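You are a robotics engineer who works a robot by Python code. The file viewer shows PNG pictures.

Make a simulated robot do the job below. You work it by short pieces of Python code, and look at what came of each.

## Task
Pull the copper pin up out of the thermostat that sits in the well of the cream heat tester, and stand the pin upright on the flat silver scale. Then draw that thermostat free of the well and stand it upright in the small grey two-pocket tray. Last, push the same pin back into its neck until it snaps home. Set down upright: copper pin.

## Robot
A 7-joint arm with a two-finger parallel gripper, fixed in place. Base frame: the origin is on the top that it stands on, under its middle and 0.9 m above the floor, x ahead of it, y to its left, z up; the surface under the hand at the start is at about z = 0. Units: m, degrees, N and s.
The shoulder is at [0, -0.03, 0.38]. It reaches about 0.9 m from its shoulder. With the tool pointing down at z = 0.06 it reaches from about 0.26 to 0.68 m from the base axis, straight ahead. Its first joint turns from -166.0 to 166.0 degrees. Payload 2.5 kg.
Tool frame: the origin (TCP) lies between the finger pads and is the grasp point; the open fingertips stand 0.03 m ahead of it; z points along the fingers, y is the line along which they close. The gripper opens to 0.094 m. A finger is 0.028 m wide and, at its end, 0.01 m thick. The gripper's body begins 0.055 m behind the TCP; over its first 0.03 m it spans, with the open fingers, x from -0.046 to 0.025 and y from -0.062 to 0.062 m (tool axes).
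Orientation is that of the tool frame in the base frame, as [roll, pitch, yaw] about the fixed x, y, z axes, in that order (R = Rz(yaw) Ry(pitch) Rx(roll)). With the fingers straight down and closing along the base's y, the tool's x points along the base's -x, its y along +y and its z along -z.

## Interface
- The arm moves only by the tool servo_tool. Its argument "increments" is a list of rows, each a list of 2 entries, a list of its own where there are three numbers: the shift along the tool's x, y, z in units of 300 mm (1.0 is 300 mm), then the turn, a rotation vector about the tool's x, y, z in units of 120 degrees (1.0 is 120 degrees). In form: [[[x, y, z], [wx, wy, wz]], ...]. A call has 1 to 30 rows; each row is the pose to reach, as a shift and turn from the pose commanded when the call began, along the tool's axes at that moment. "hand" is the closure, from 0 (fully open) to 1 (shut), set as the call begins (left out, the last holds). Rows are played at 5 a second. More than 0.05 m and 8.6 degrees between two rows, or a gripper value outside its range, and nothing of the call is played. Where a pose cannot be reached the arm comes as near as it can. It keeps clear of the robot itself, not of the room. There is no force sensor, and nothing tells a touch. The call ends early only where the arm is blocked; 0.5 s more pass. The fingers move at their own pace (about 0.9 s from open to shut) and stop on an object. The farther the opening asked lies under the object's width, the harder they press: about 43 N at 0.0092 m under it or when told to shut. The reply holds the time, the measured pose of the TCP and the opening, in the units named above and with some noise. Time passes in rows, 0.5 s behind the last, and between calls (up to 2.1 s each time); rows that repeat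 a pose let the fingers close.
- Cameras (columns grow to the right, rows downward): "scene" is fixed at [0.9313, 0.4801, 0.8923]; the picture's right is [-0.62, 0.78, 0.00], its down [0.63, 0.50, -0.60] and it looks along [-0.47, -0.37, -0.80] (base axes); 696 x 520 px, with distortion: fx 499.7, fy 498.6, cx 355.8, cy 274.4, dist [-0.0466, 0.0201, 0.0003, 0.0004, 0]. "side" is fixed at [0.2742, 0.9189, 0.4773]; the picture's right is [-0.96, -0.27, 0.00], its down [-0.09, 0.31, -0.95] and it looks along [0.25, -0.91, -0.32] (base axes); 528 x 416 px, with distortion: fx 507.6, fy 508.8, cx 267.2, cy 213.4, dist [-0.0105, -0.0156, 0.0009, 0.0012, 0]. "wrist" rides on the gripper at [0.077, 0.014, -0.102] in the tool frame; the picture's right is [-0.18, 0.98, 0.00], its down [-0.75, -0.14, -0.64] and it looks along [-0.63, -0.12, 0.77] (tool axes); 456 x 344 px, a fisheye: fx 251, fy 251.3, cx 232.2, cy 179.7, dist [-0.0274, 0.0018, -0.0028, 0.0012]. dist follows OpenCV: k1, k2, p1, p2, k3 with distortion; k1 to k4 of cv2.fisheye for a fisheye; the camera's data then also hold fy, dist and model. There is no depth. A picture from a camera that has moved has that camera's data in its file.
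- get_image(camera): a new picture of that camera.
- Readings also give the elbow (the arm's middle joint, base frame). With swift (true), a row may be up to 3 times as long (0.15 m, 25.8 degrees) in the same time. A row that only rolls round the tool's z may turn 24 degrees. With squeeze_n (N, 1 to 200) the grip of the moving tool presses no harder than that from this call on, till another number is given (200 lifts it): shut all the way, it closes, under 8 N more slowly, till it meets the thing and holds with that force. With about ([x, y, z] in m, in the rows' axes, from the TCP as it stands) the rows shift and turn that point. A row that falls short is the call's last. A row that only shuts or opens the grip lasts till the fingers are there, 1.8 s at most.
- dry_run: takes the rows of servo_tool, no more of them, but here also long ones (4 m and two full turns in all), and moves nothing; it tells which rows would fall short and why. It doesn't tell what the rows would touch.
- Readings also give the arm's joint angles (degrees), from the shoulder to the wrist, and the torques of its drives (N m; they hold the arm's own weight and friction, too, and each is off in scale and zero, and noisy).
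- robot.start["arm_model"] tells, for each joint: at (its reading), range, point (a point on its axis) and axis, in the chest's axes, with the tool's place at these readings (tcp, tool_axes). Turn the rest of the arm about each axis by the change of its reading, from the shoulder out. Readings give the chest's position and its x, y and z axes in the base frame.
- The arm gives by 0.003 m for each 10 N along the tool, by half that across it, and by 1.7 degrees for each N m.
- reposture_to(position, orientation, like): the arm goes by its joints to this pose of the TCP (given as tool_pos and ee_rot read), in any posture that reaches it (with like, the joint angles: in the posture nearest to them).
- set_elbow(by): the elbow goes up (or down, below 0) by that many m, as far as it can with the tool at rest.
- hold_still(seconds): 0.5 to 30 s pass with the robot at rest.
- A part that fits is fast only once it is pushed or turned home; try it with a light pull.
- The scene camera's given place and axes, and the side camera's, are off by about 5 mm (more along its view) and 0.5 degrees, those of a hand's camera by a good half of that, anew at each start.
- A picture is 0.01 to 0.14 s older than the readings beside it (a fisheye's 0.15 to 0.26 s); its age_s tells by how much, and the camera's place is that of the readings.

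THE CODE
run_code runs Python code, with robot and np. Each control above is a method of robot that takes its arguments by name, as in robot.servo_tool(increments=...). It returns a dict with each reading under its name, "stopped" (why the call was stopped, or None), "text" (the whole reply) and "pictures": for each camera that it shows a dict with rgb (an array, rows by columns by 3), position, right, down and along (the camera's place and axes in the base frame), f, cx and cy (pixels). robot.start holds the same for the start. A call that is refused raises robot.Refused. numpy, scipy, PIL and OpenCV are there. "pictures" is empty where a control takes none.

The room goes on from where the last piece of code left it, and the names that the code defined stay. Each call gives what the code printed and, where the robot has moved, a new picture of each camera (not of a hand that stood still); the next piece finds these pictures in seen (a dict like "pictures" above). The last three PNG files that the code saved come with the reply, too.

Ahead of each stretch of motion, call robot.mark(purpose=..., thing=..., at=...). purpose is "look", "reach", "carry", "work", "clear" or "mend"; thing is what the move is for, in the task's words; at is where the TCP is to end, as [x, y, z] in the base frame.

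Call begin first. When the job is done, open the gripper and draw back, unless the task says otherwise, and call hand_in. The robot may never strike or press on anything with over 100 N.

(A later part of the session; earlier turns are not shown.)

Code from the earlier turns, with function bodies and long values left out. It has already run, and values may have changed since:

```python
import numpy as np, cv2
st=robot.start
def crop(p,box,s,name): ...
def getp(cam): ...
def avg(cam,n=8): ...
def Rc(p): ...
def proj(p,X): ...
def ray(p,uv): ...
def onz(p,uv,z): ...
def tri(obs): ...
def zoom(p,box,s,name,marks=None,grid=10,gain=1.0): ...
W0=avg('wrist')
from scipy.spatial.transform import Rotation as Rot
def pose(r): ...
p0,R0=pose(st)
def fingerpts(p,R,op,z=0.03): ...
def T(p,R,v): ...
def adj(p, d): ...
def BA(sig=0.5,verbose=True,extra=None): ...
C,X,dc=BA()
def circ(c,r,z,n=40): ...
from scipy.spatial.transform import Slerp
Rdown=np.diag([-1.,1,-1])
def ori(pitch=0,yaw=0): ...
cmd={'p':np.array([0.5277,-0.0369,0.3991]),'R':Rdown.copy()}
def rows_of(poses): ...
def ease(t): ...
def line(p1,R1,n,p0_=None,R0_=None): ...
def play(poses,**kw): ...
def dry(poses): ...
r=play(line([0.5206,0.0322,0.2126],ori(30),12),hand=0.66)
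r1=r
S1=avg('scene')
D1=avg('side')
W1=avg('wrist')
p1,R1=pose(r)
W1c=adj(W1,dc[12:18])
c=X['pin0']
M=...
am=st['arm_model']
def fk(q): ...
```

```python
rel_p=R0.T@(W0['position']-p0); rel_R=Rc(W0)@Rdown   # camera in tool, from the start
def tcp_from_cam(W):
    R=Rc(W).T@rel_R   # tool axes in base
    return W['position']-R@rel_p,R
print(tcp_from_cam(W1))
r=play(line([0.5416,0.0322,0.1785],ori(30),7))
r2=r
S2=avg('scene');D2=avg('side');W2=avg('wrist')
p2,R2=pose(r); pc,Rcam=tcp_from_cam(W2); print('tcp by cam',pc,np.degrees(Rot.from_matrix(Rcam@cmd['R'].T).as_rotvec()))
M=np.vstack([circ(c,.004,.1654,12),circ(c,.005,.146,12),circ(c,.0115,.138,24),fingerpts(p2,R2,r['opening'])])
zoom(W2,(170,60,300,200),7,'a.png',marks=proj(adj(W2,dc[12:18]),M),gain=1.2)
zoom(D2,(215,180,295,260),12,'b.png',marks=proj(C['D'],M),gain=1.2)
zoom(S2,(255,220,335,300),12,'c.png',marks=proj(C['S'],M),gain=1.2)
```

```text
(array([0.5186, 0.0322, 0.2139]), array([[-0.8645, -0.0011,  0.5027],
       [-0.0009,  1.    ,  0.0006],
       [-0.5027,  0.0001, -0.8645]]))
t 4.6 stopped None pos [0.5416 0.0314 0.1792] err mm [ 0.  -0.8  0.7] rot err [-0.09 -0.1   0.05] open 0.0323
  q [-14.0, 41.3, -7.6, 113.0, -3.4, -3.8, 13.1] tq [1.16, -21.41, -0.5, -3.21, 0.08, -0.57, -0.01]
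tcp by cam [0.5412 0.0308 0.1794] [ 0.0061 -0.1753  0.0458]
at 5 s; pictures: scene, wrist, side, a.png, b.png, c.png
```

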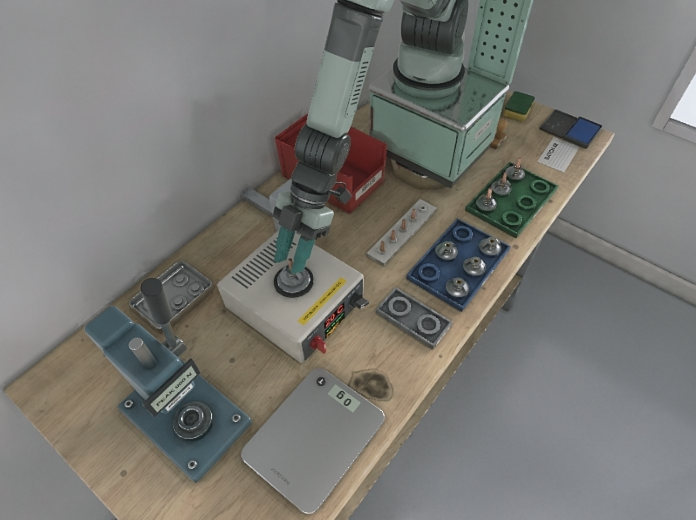

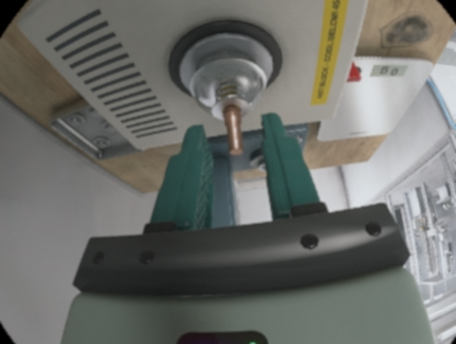

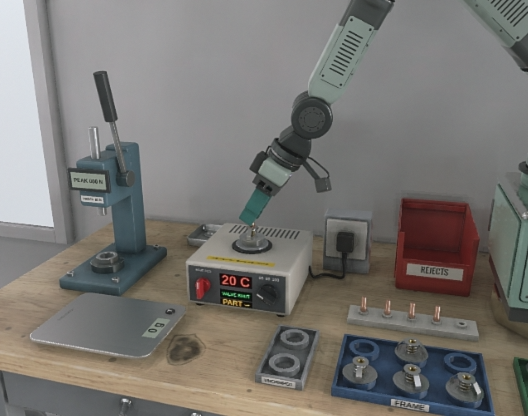

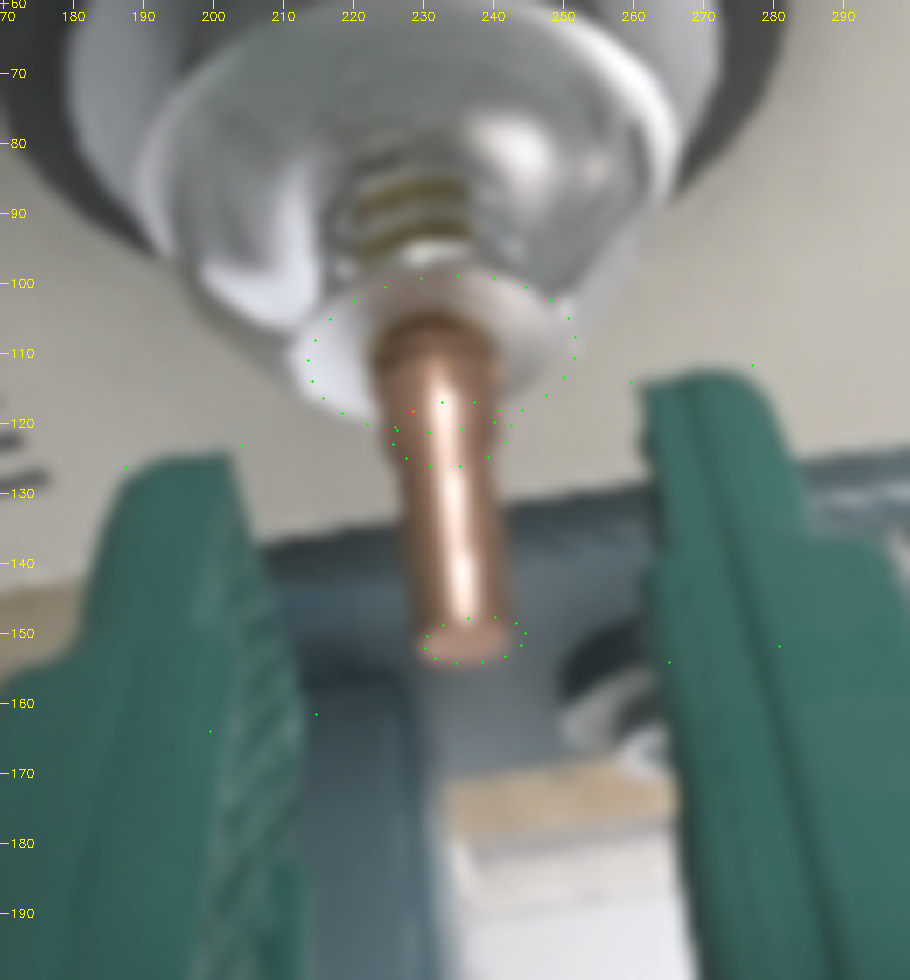

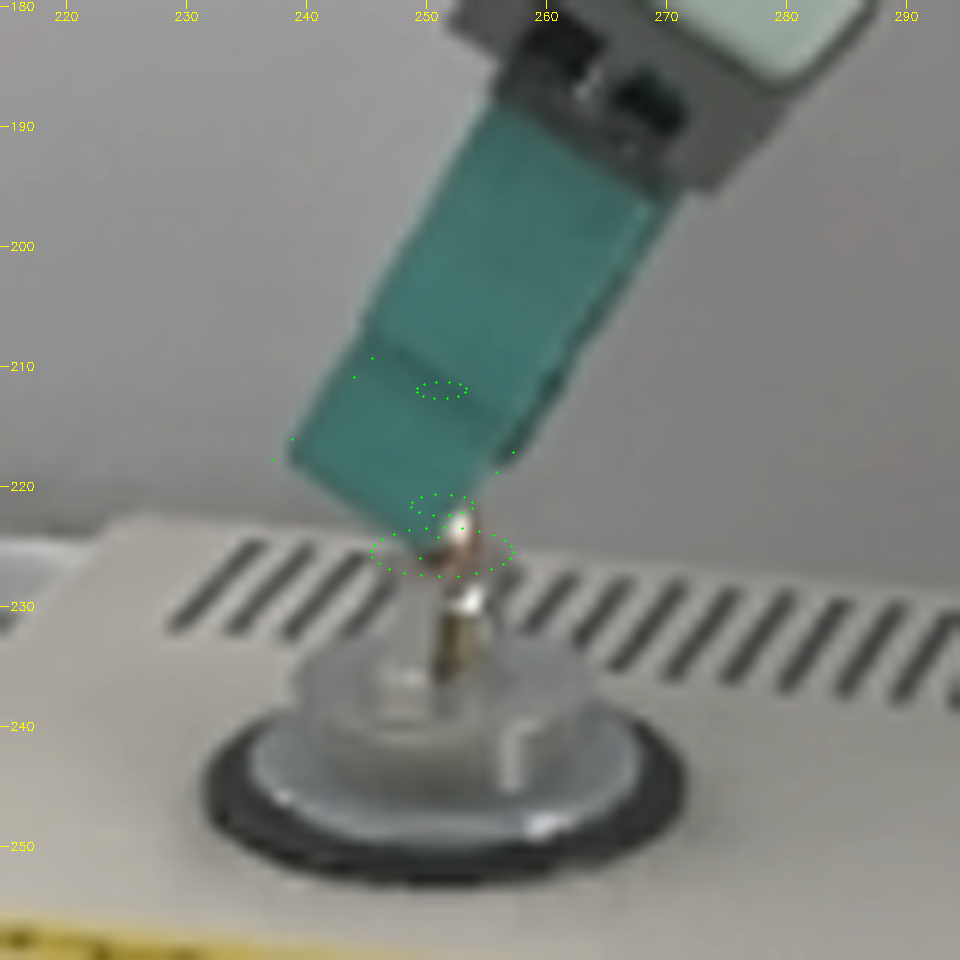

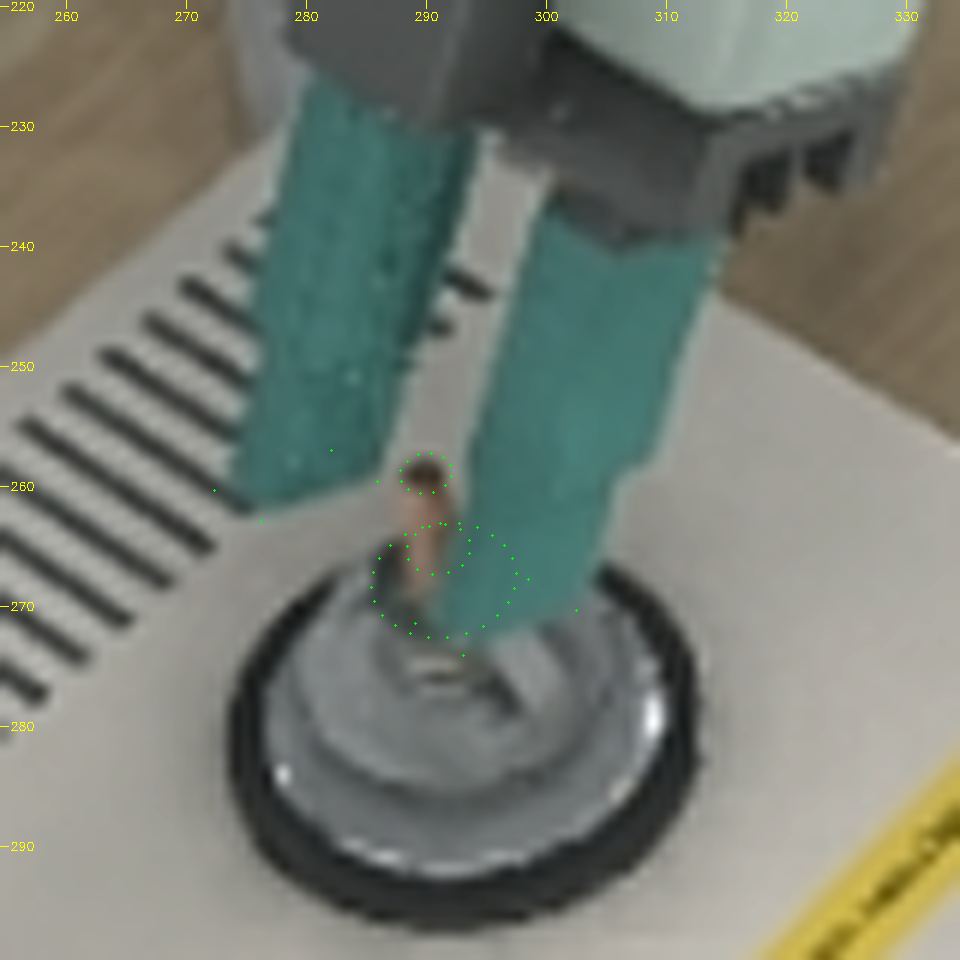

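```python
def hold(n=1): return [(cmd['p'].copy(),cmd['R'].copy())]*n
r=play(hold(1),hand=1.0)
r3=r
S3=avg('scene');D3=avg('side');W3=avg('wrist')
pc,Rcam=tcp_from_cam(W3); print('tcp by cam',pc,np.degrees(Rot.from_matrix(Rcam@cmd['R'].T).as_rotvec()))
zoom(W3,(170,60,300,200),7,'a.png',gain=1.2)
zoom(D3,(215,180,295,260),12,'b.png',gain=1.2)
```

```text
t 5.6 stopped None pos [0.5414 0.0313 0.179 ] err mm [-0.2 -0.9  0.5] rot err [-0.09 -0.1   0.05] open 0.0067
  q [-14.0, 41.3, -7.6, 113.1, -3.4, -3.8, 13.1] tq [1.07, -22.15, -0.34, -3.57, 0.01, -0.54, -0.05]
tcp by cam [0.541  0.0308 0.1792] [-0.0104 -0.1433  0.0381]
at 6 s; pictures: scene, wrist, side, a.png, b.png
```

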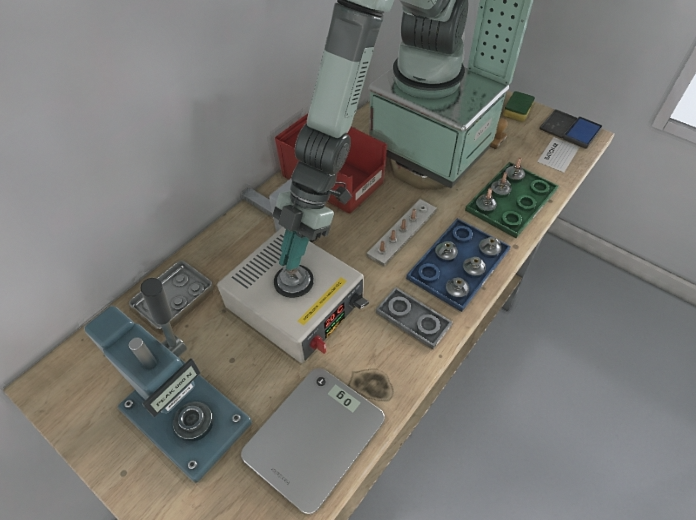

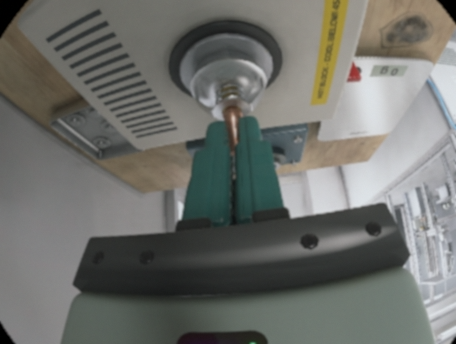

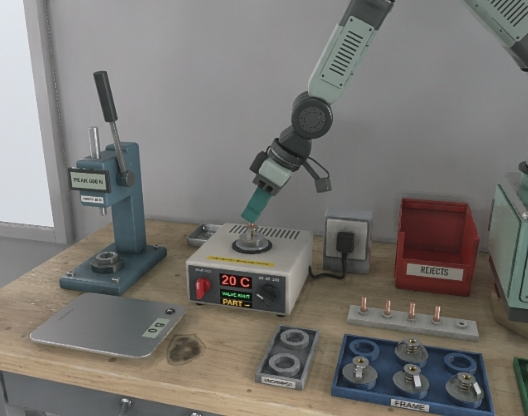

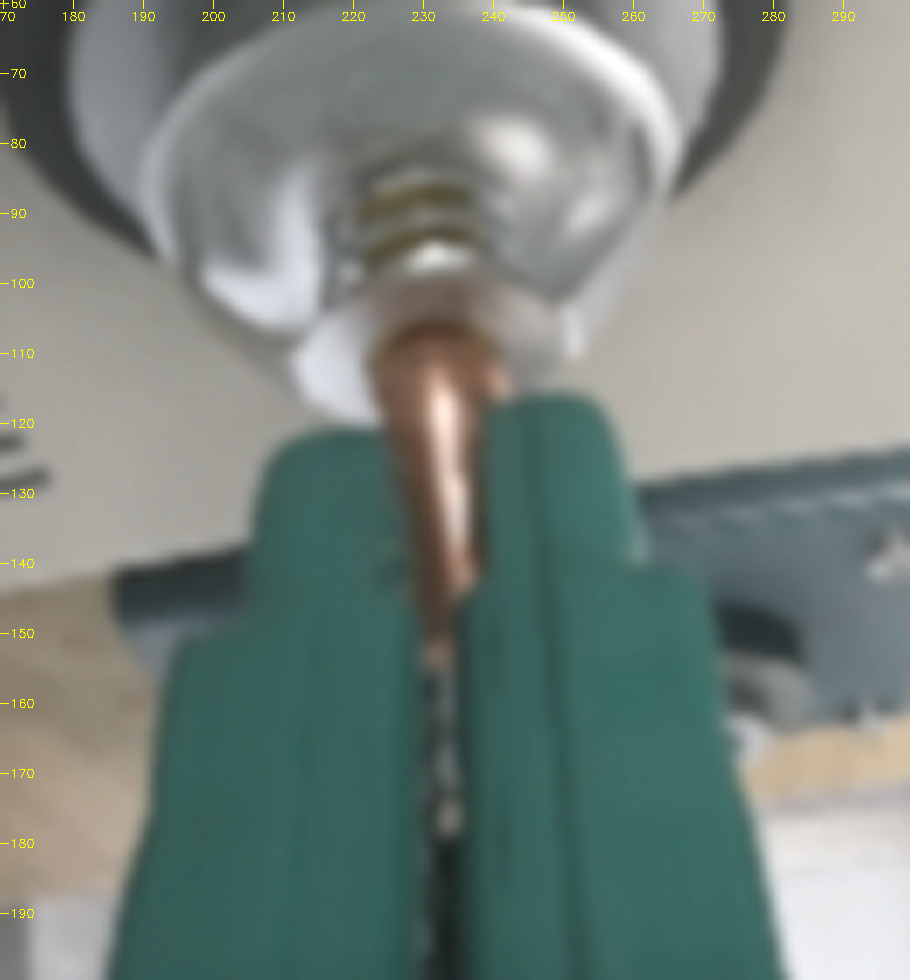

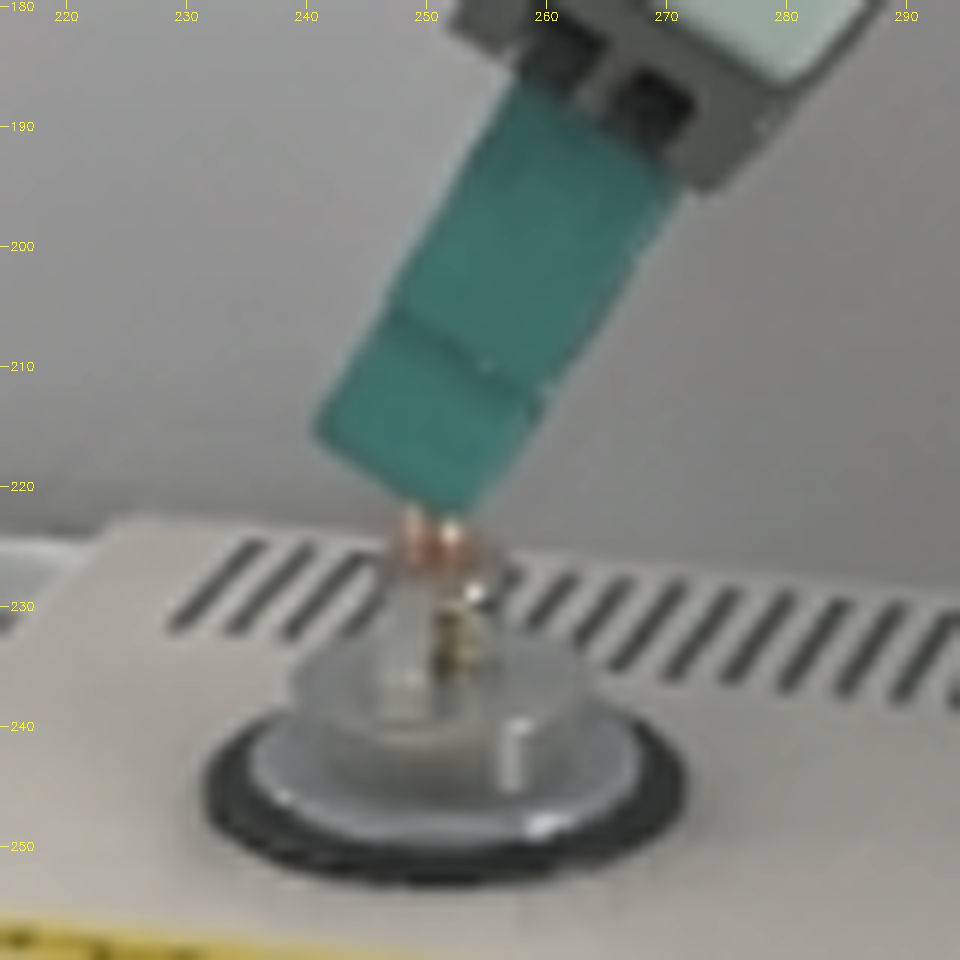

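```python
robot.mark(purpose='work',thing='copper pin',at=[0.5416,0.0322,0.2185])
r=play(line([0.5416,0.0322,0.2185],ori(30),12))
r4=r
S4=avg('scene');D4=avg('side');W4=avg('wrist')
pc,Rcam=tcp_from_cam(W4); print('tcp by cam',pc,np.degrees(Rot.from_matrix(Rcam@cmd['R'].T).as_rotvec()))
zoom(W4,(170,10,300,160),7,'a.png',gain=1.2)
zoom(D4,(215,170,295,260),11,'b.png',gain=1.2)
zoom(S4,(255,220,335,300),12,'c.png',gain=1.2)
```

```text
t 8.1 stopped None pos [0.5415 0.0318 0.2177] err mm [-0.1 -0.4 -0.8] rot err [-0.09 -0.1   0.05] open 0.0067
  q [-14.0, 36.1, -7.5, 113.2, -3.6, 1.1, 12.6] tq [1.31, -21.63, -0.01, -3.82, -0.02, -0.48, -0.07]
tcp by cam [0.5392 0.0316 0.2197] [ 0.0437 -0.0266 -0.0206]
at 8 s; pictures: scene, wrist, side, a.png, b.png, c.png
```

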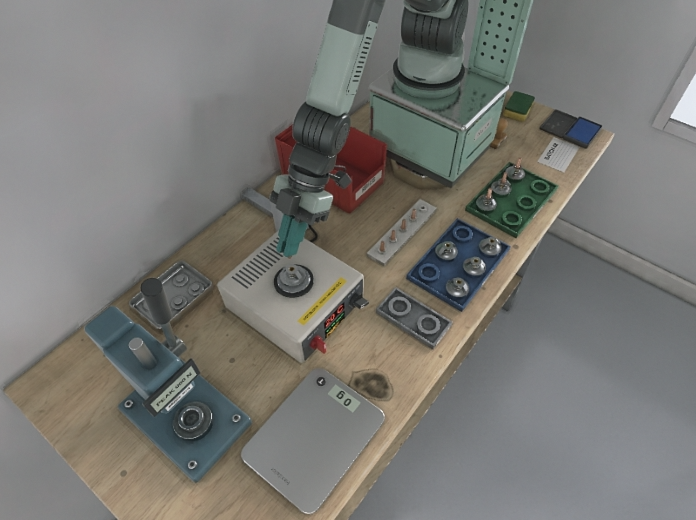

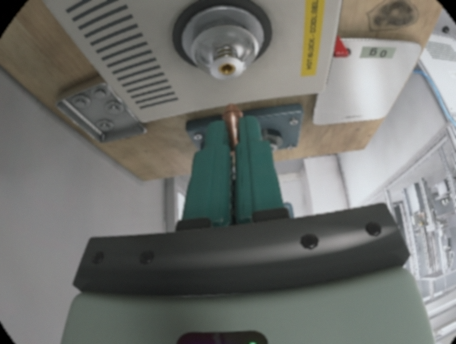

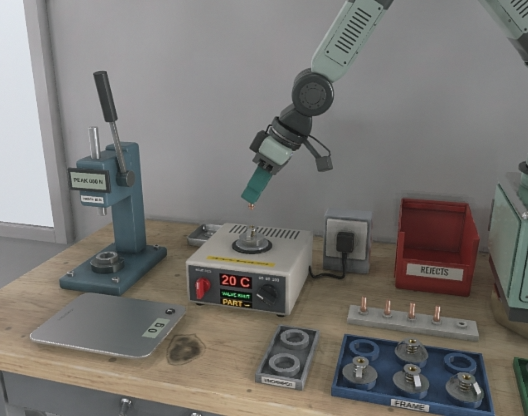

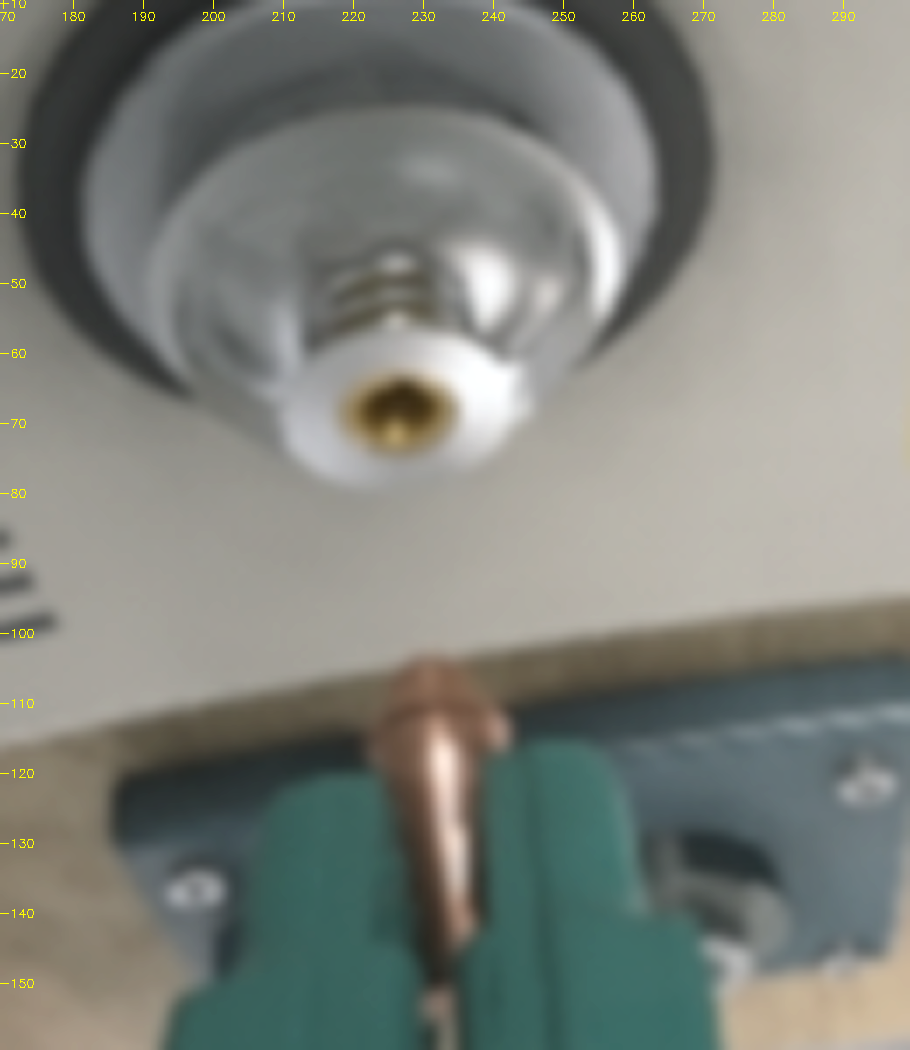

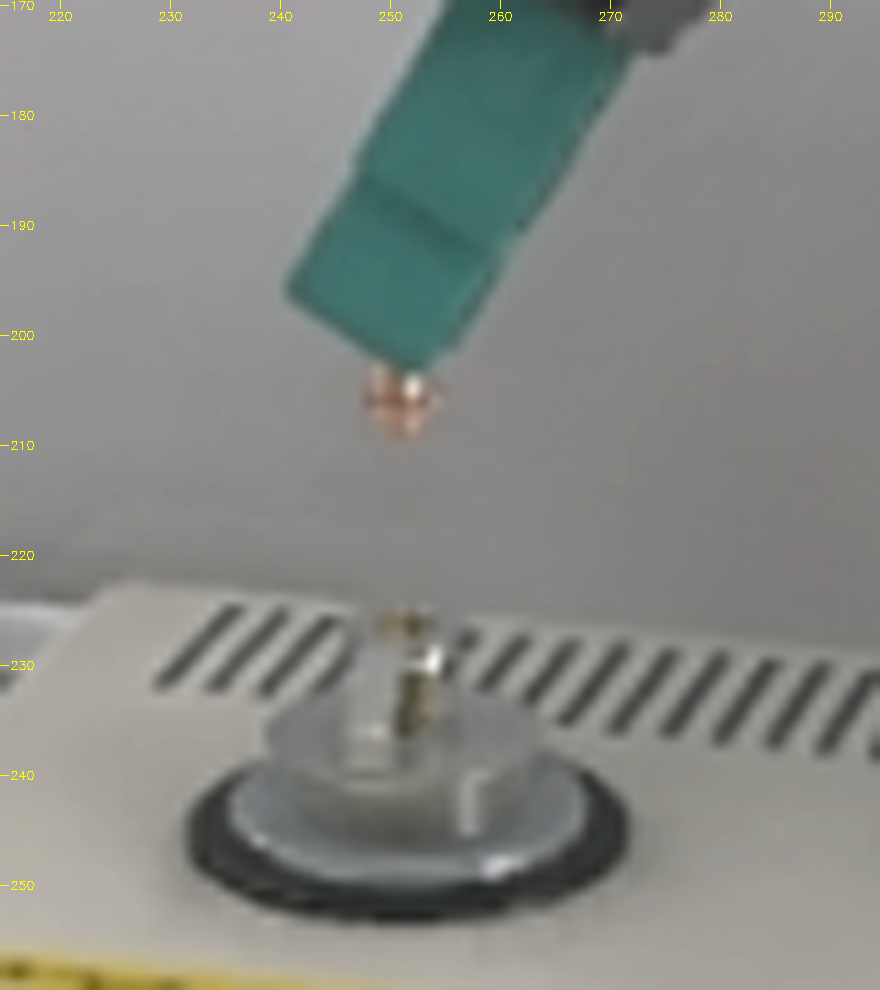

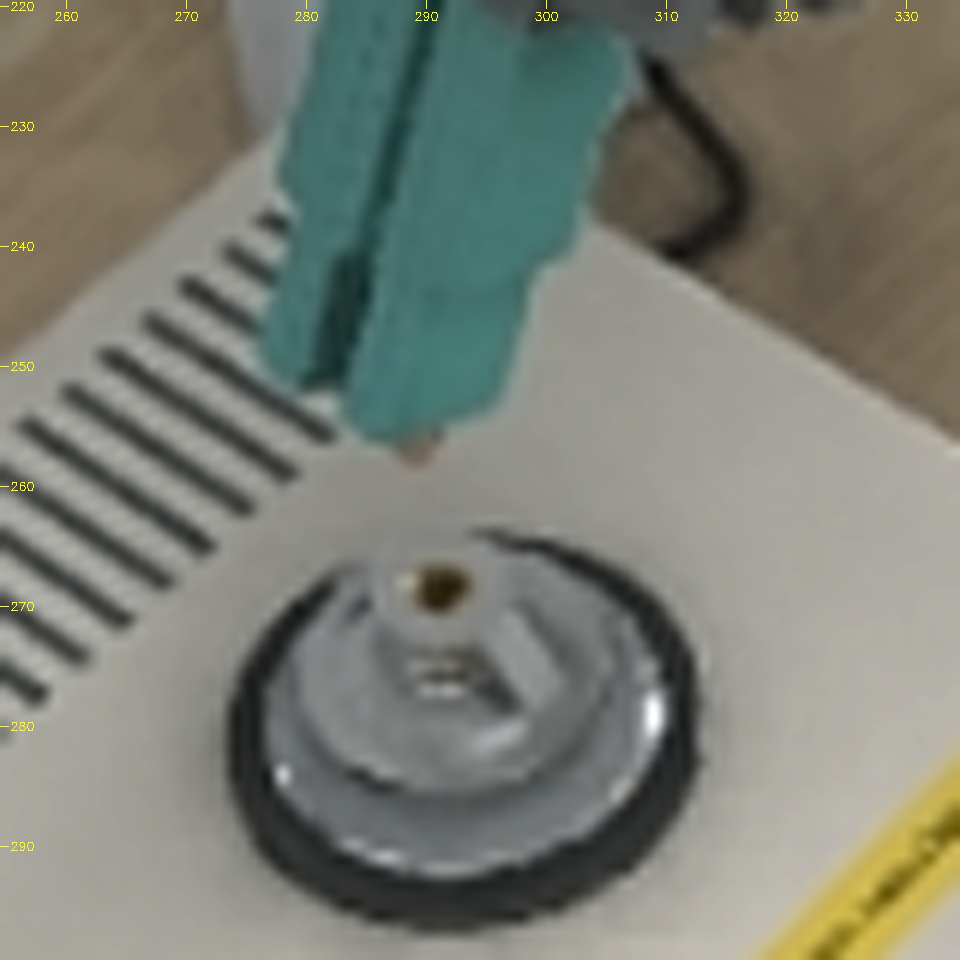

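```python
W4=avg('wrist',20);D4=avg('side',20);S4=avg('scene',20)
def sharp(p,amt=1.5,s=1.3):
    q=dict(p);a=p['rgb'].astype(float);q['rgb']=np.clip(a+amt*(a-cv2.GaussianBlur(a,(0,0),s)),0,255).astype(np.uint8);return q
p4,R4=pose(r4)
def pinmodel(c,zb,n=16):
    return np.vstack([circ(c,.0025,zb,n),circ(c,.0035,zb+.002,n),circ(c,.0053,zb+.0065,n),circ(c,.004,zb+.034,n)])
M=pinmodel(c,0.1715)
zoom(sharp(W4),(212,95,256,160),15,'a.png',gain=1.2,grid=5)
zoom(D4,(238,192,264,218),32,'b.png',gain=1.2,grid=5)
zoom(D4,(238,192,264,218),32,'c.png',gain=1.2,grid=5,marks=proj(C['D'],M))
print(tri([(C['S'],(291.2,268.4)),(C['D'],(251.3,226.0)),(adj(W4,dc[12:18]),(226.6,68.3))]))
print(tri([(C['S'],(291.2,268.4)),(C['D'],(251.3,226.0))]))
```

```text
(array([0.5494, 0.0319, 0.1371]), [array([-0.  , -0.09]), array([-0.25, -0.16]), array([-0.08, -0.75])])
(array([0.5491, 0.0316, 0.1366]), [array([ 0.01, -0.09]), array([-0.07,  0.06])])
at 8 s; pictures: a.png, b.png, c.png
```

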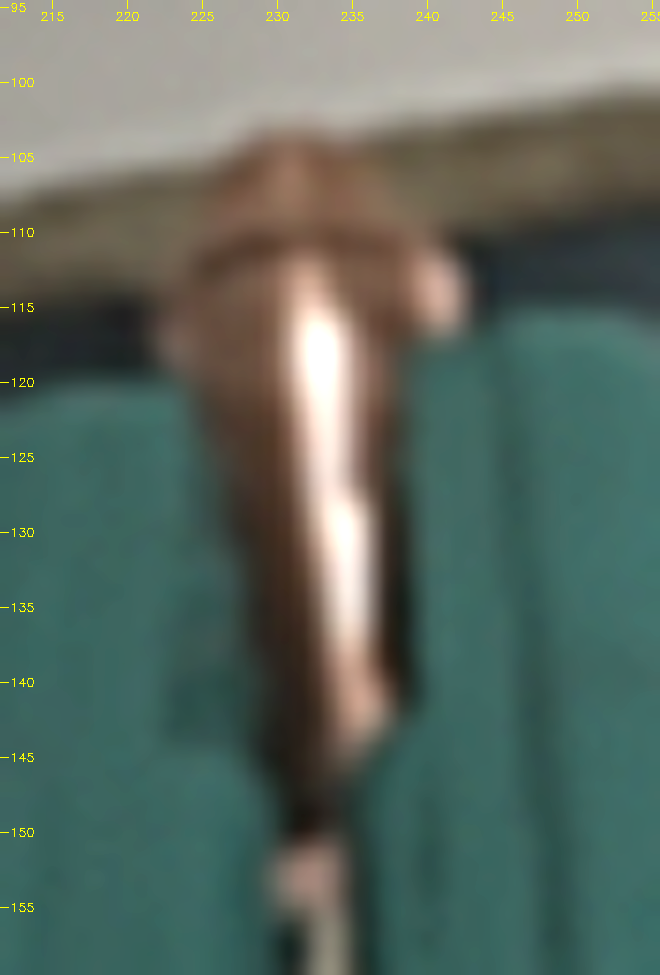

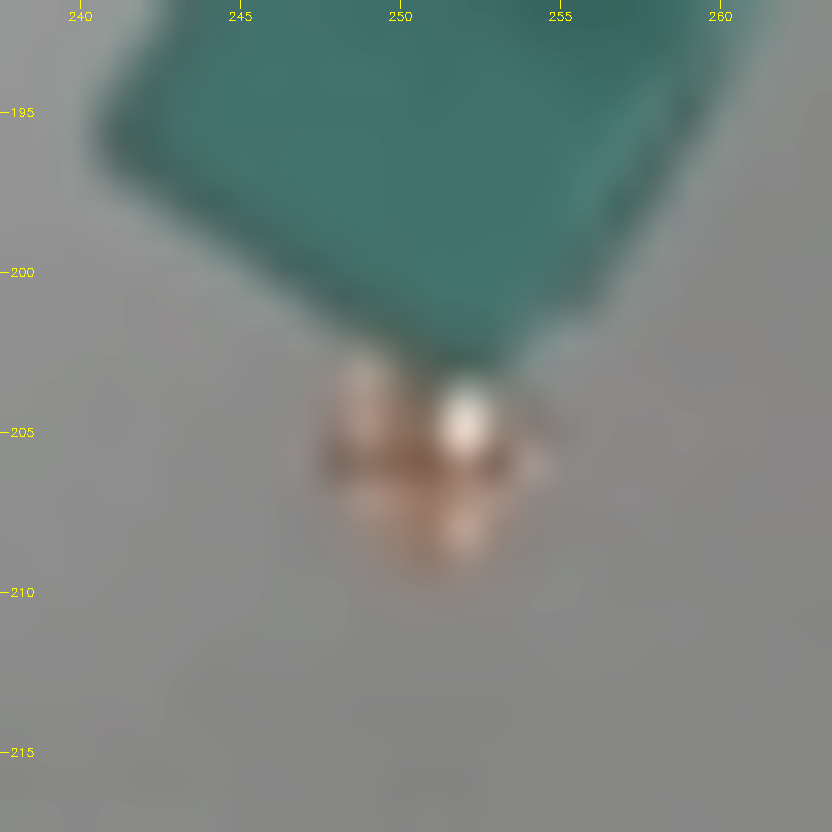

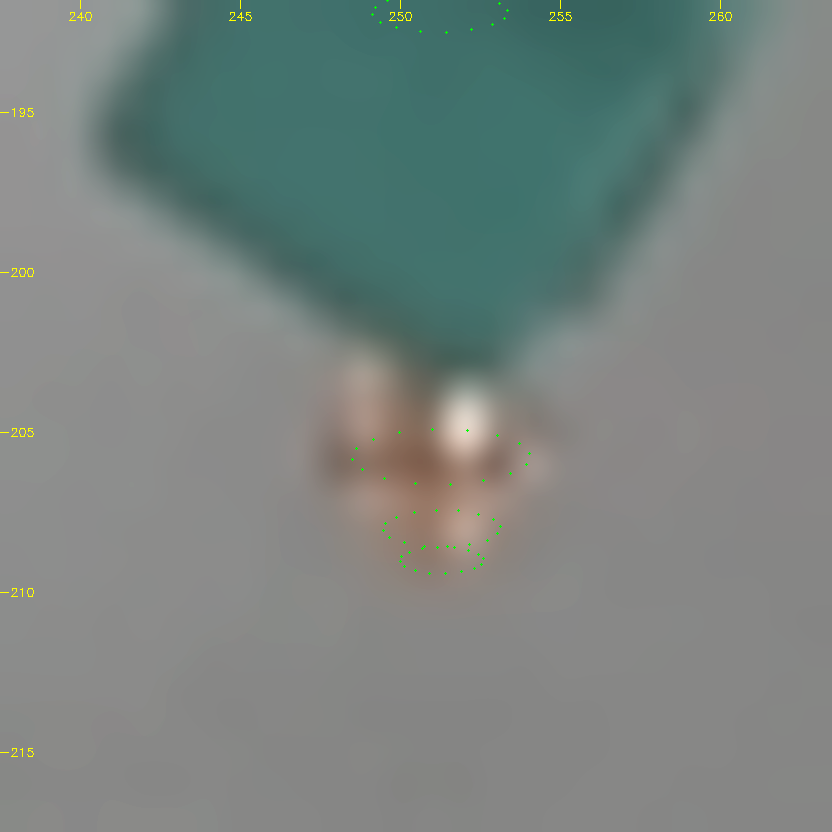

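```python
def bez(ctrl,R1,n,rot_end=1.0,R0_=None):
    P=np.array(ctrl,float);A=cmd['R'] if R0_ is None else R0_
    from math import comb
    k=len(P)-1;t=np.linspace(0,1,400)
    B=sum(comb(k,i)*((1-t)**(k-i)*t**i)[:,None]*P[i] for i in range(k+1))
    L=np.r_[0,np.cumsum(np.linalg.norm(np.diff(B,axis=0),axis=1))];L/=L[-1]
    s=ease(np.arange(1,n+1)/n);sl=Slerp([0,1],Rot.from_matrix([A,R1]))
    return [(np.array([np.interp(u,L,B[:,j]) for j in range(3)]),sl(float(ease(min(1,(i+1)/n/rot_end)))).as_matrix()) for i,u in enumerate(s)]
def steps(poses):
    P=[(cmd['p'],cmd['R'])]+poses
    return max(np.linalg.norm(a[0]-b[0]) for a,b in zip(P,P[1:])),max(np.degrees(Rot.from_matrix(a[1].T@b[1]).magnitude()) for a,b in zip(P,P[1:]))
path=bez([cmd['p'],[0.61,0.13,0.235],[0.7028,0.241,0.20],[0.7028,0.241,0.0785]],ori(30,15),17,0.8)
print(steps(path)); dry(path)
robot.mark(purpose='carry',thing='copper pin',at=[0.7028,0.241,0.0665])
r=play(path); r5=r
S5=avg('scene');D5=avg('side');W5=avg('wrist')
def wcam(W,p=None,R=None):
    p=cmd['p'] if p is None else p; R=cmd['R'] if R is None else R
    q=dict(W);q['position']=p+R@rel_p;q['right'],q['down'],q['along']=rel_R@R.T;return q
cp5=(cmd['p'].copy(),cmd['R'].copy())
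pc,Rcam=tcp_from_cam(W5); print('tcp by cam',pc,np.degrees(Rot.from_matrix(Rcam@cmd['R'].T).as_rotvec()))
pb=np.array([0.71,0.243,0.031])
M=np.vstack([pinmodel(pb,pb[2]),[[.71,.243,.019]],fingerpts(cmd['p'],cmd['R'],0.0067)])
zoom(W5,(130,10,340,160),5,'a.png',gain=1.1,marks=proj(adj(wcam(W5),dc[12:18]),M))
u=proj(C['D'],pb)[0].astype(int);zoom(D5,(u[0]-35,u[1]-45,u[0]+65,u[1]+30),11,'b.png',gain=1.2,marks=proj(C['D'],M))
u=proj(C['S'],pb)[0].astype(int);zoom(S5,(u[0]-40,u[1]-50,u[0]+40,u[1]+30),11,'c.png',gain=1.2,marks=proj(C['S'],M))
```

```text
(np.float64(0.03127978094649786), np.float64(1.7244973234673266))
every row is in reach
t 11.9 stopped None pos [0.7032 0.2394 0.0774] err mm [ 0.4 -1.6 -1.1] rot err [ 0.08  0.02 -0.15] open 0.0067
  q [-22.8, 78.9, -2.3, 46.8, -4.1, 24.6, 11.3] tq [1.17, -30.41, 0.11, -5.26, -0.04, -0.49, -0.01]
tcp by cam [0.7029 0.2377 0.0779] [ 0.0926  0.043  -0.0844]
at 12 s; pictures: scene, wrist, side, a.png, b.png, c.png
```

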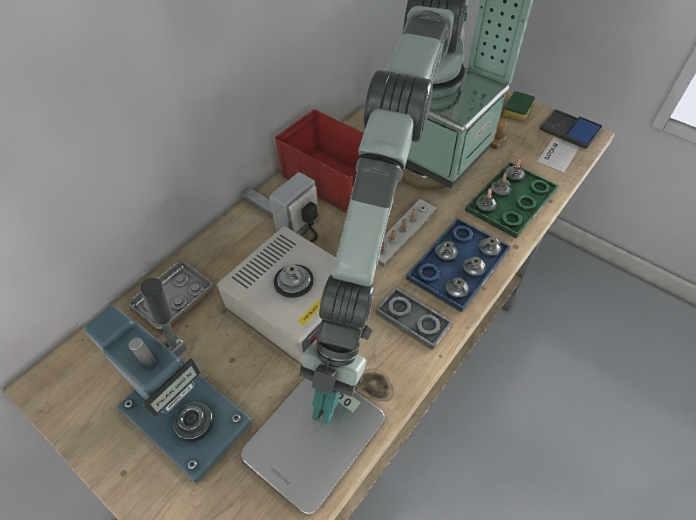

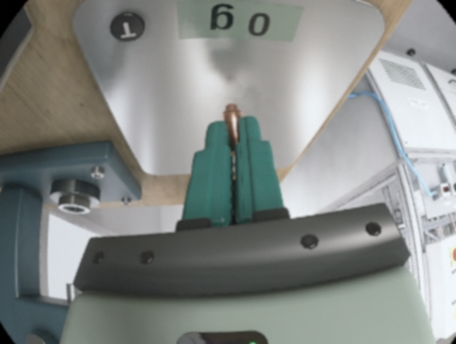

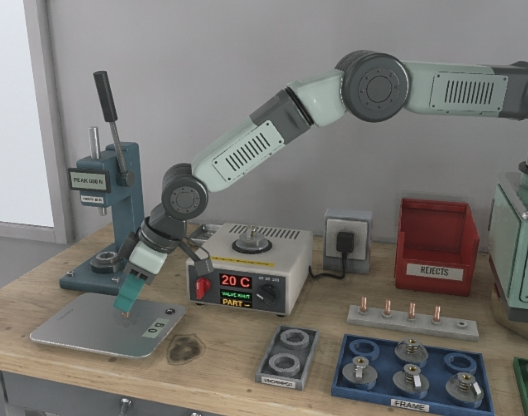

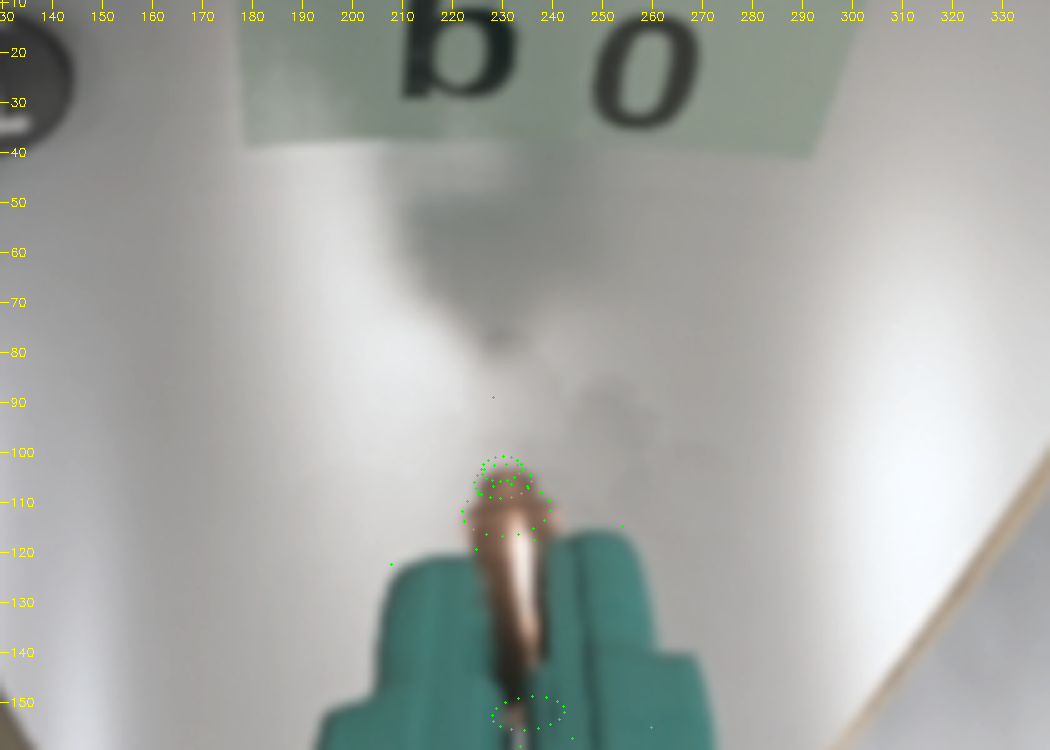

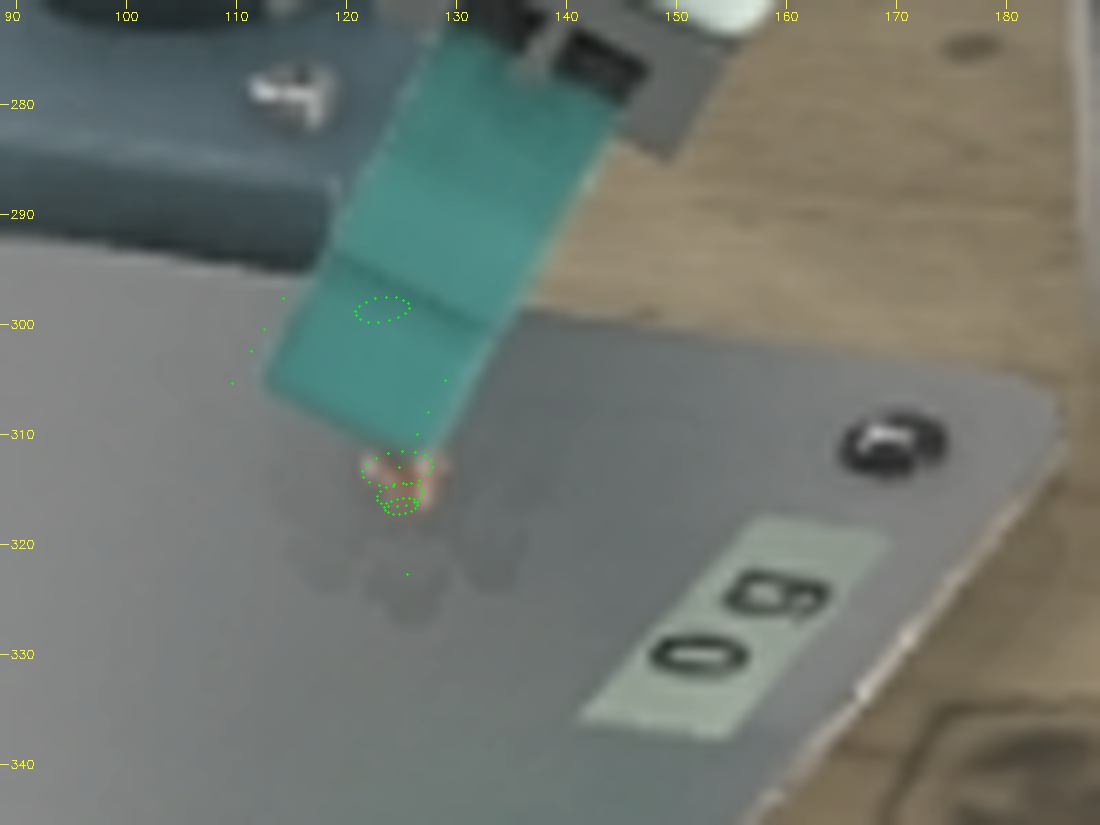

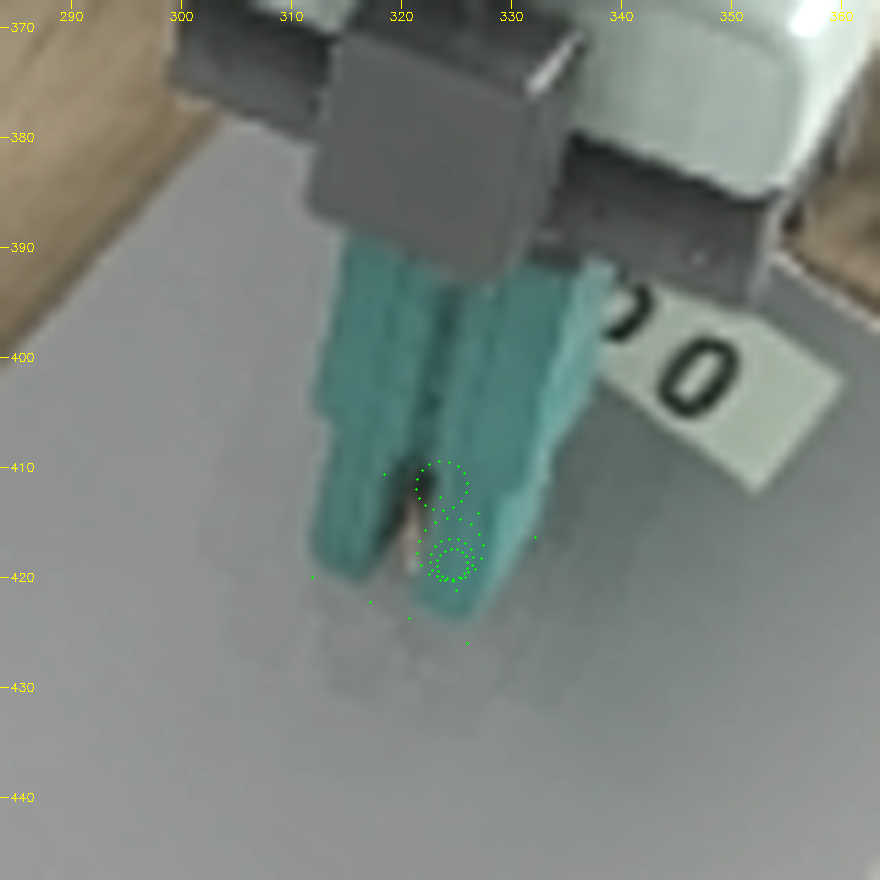

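```python
zoom(W5,(60,0,330,120),4,'a.png',gain=1.1)
zoom(W5,(20,140,160,230),7,'b.png',gain=1.4)
zoom(W4,(50,0,430,170),3,'c.png',gain=1.1,grid=20)
```

```text
at 12 s; pictures: a.png, b.png, c.png
```

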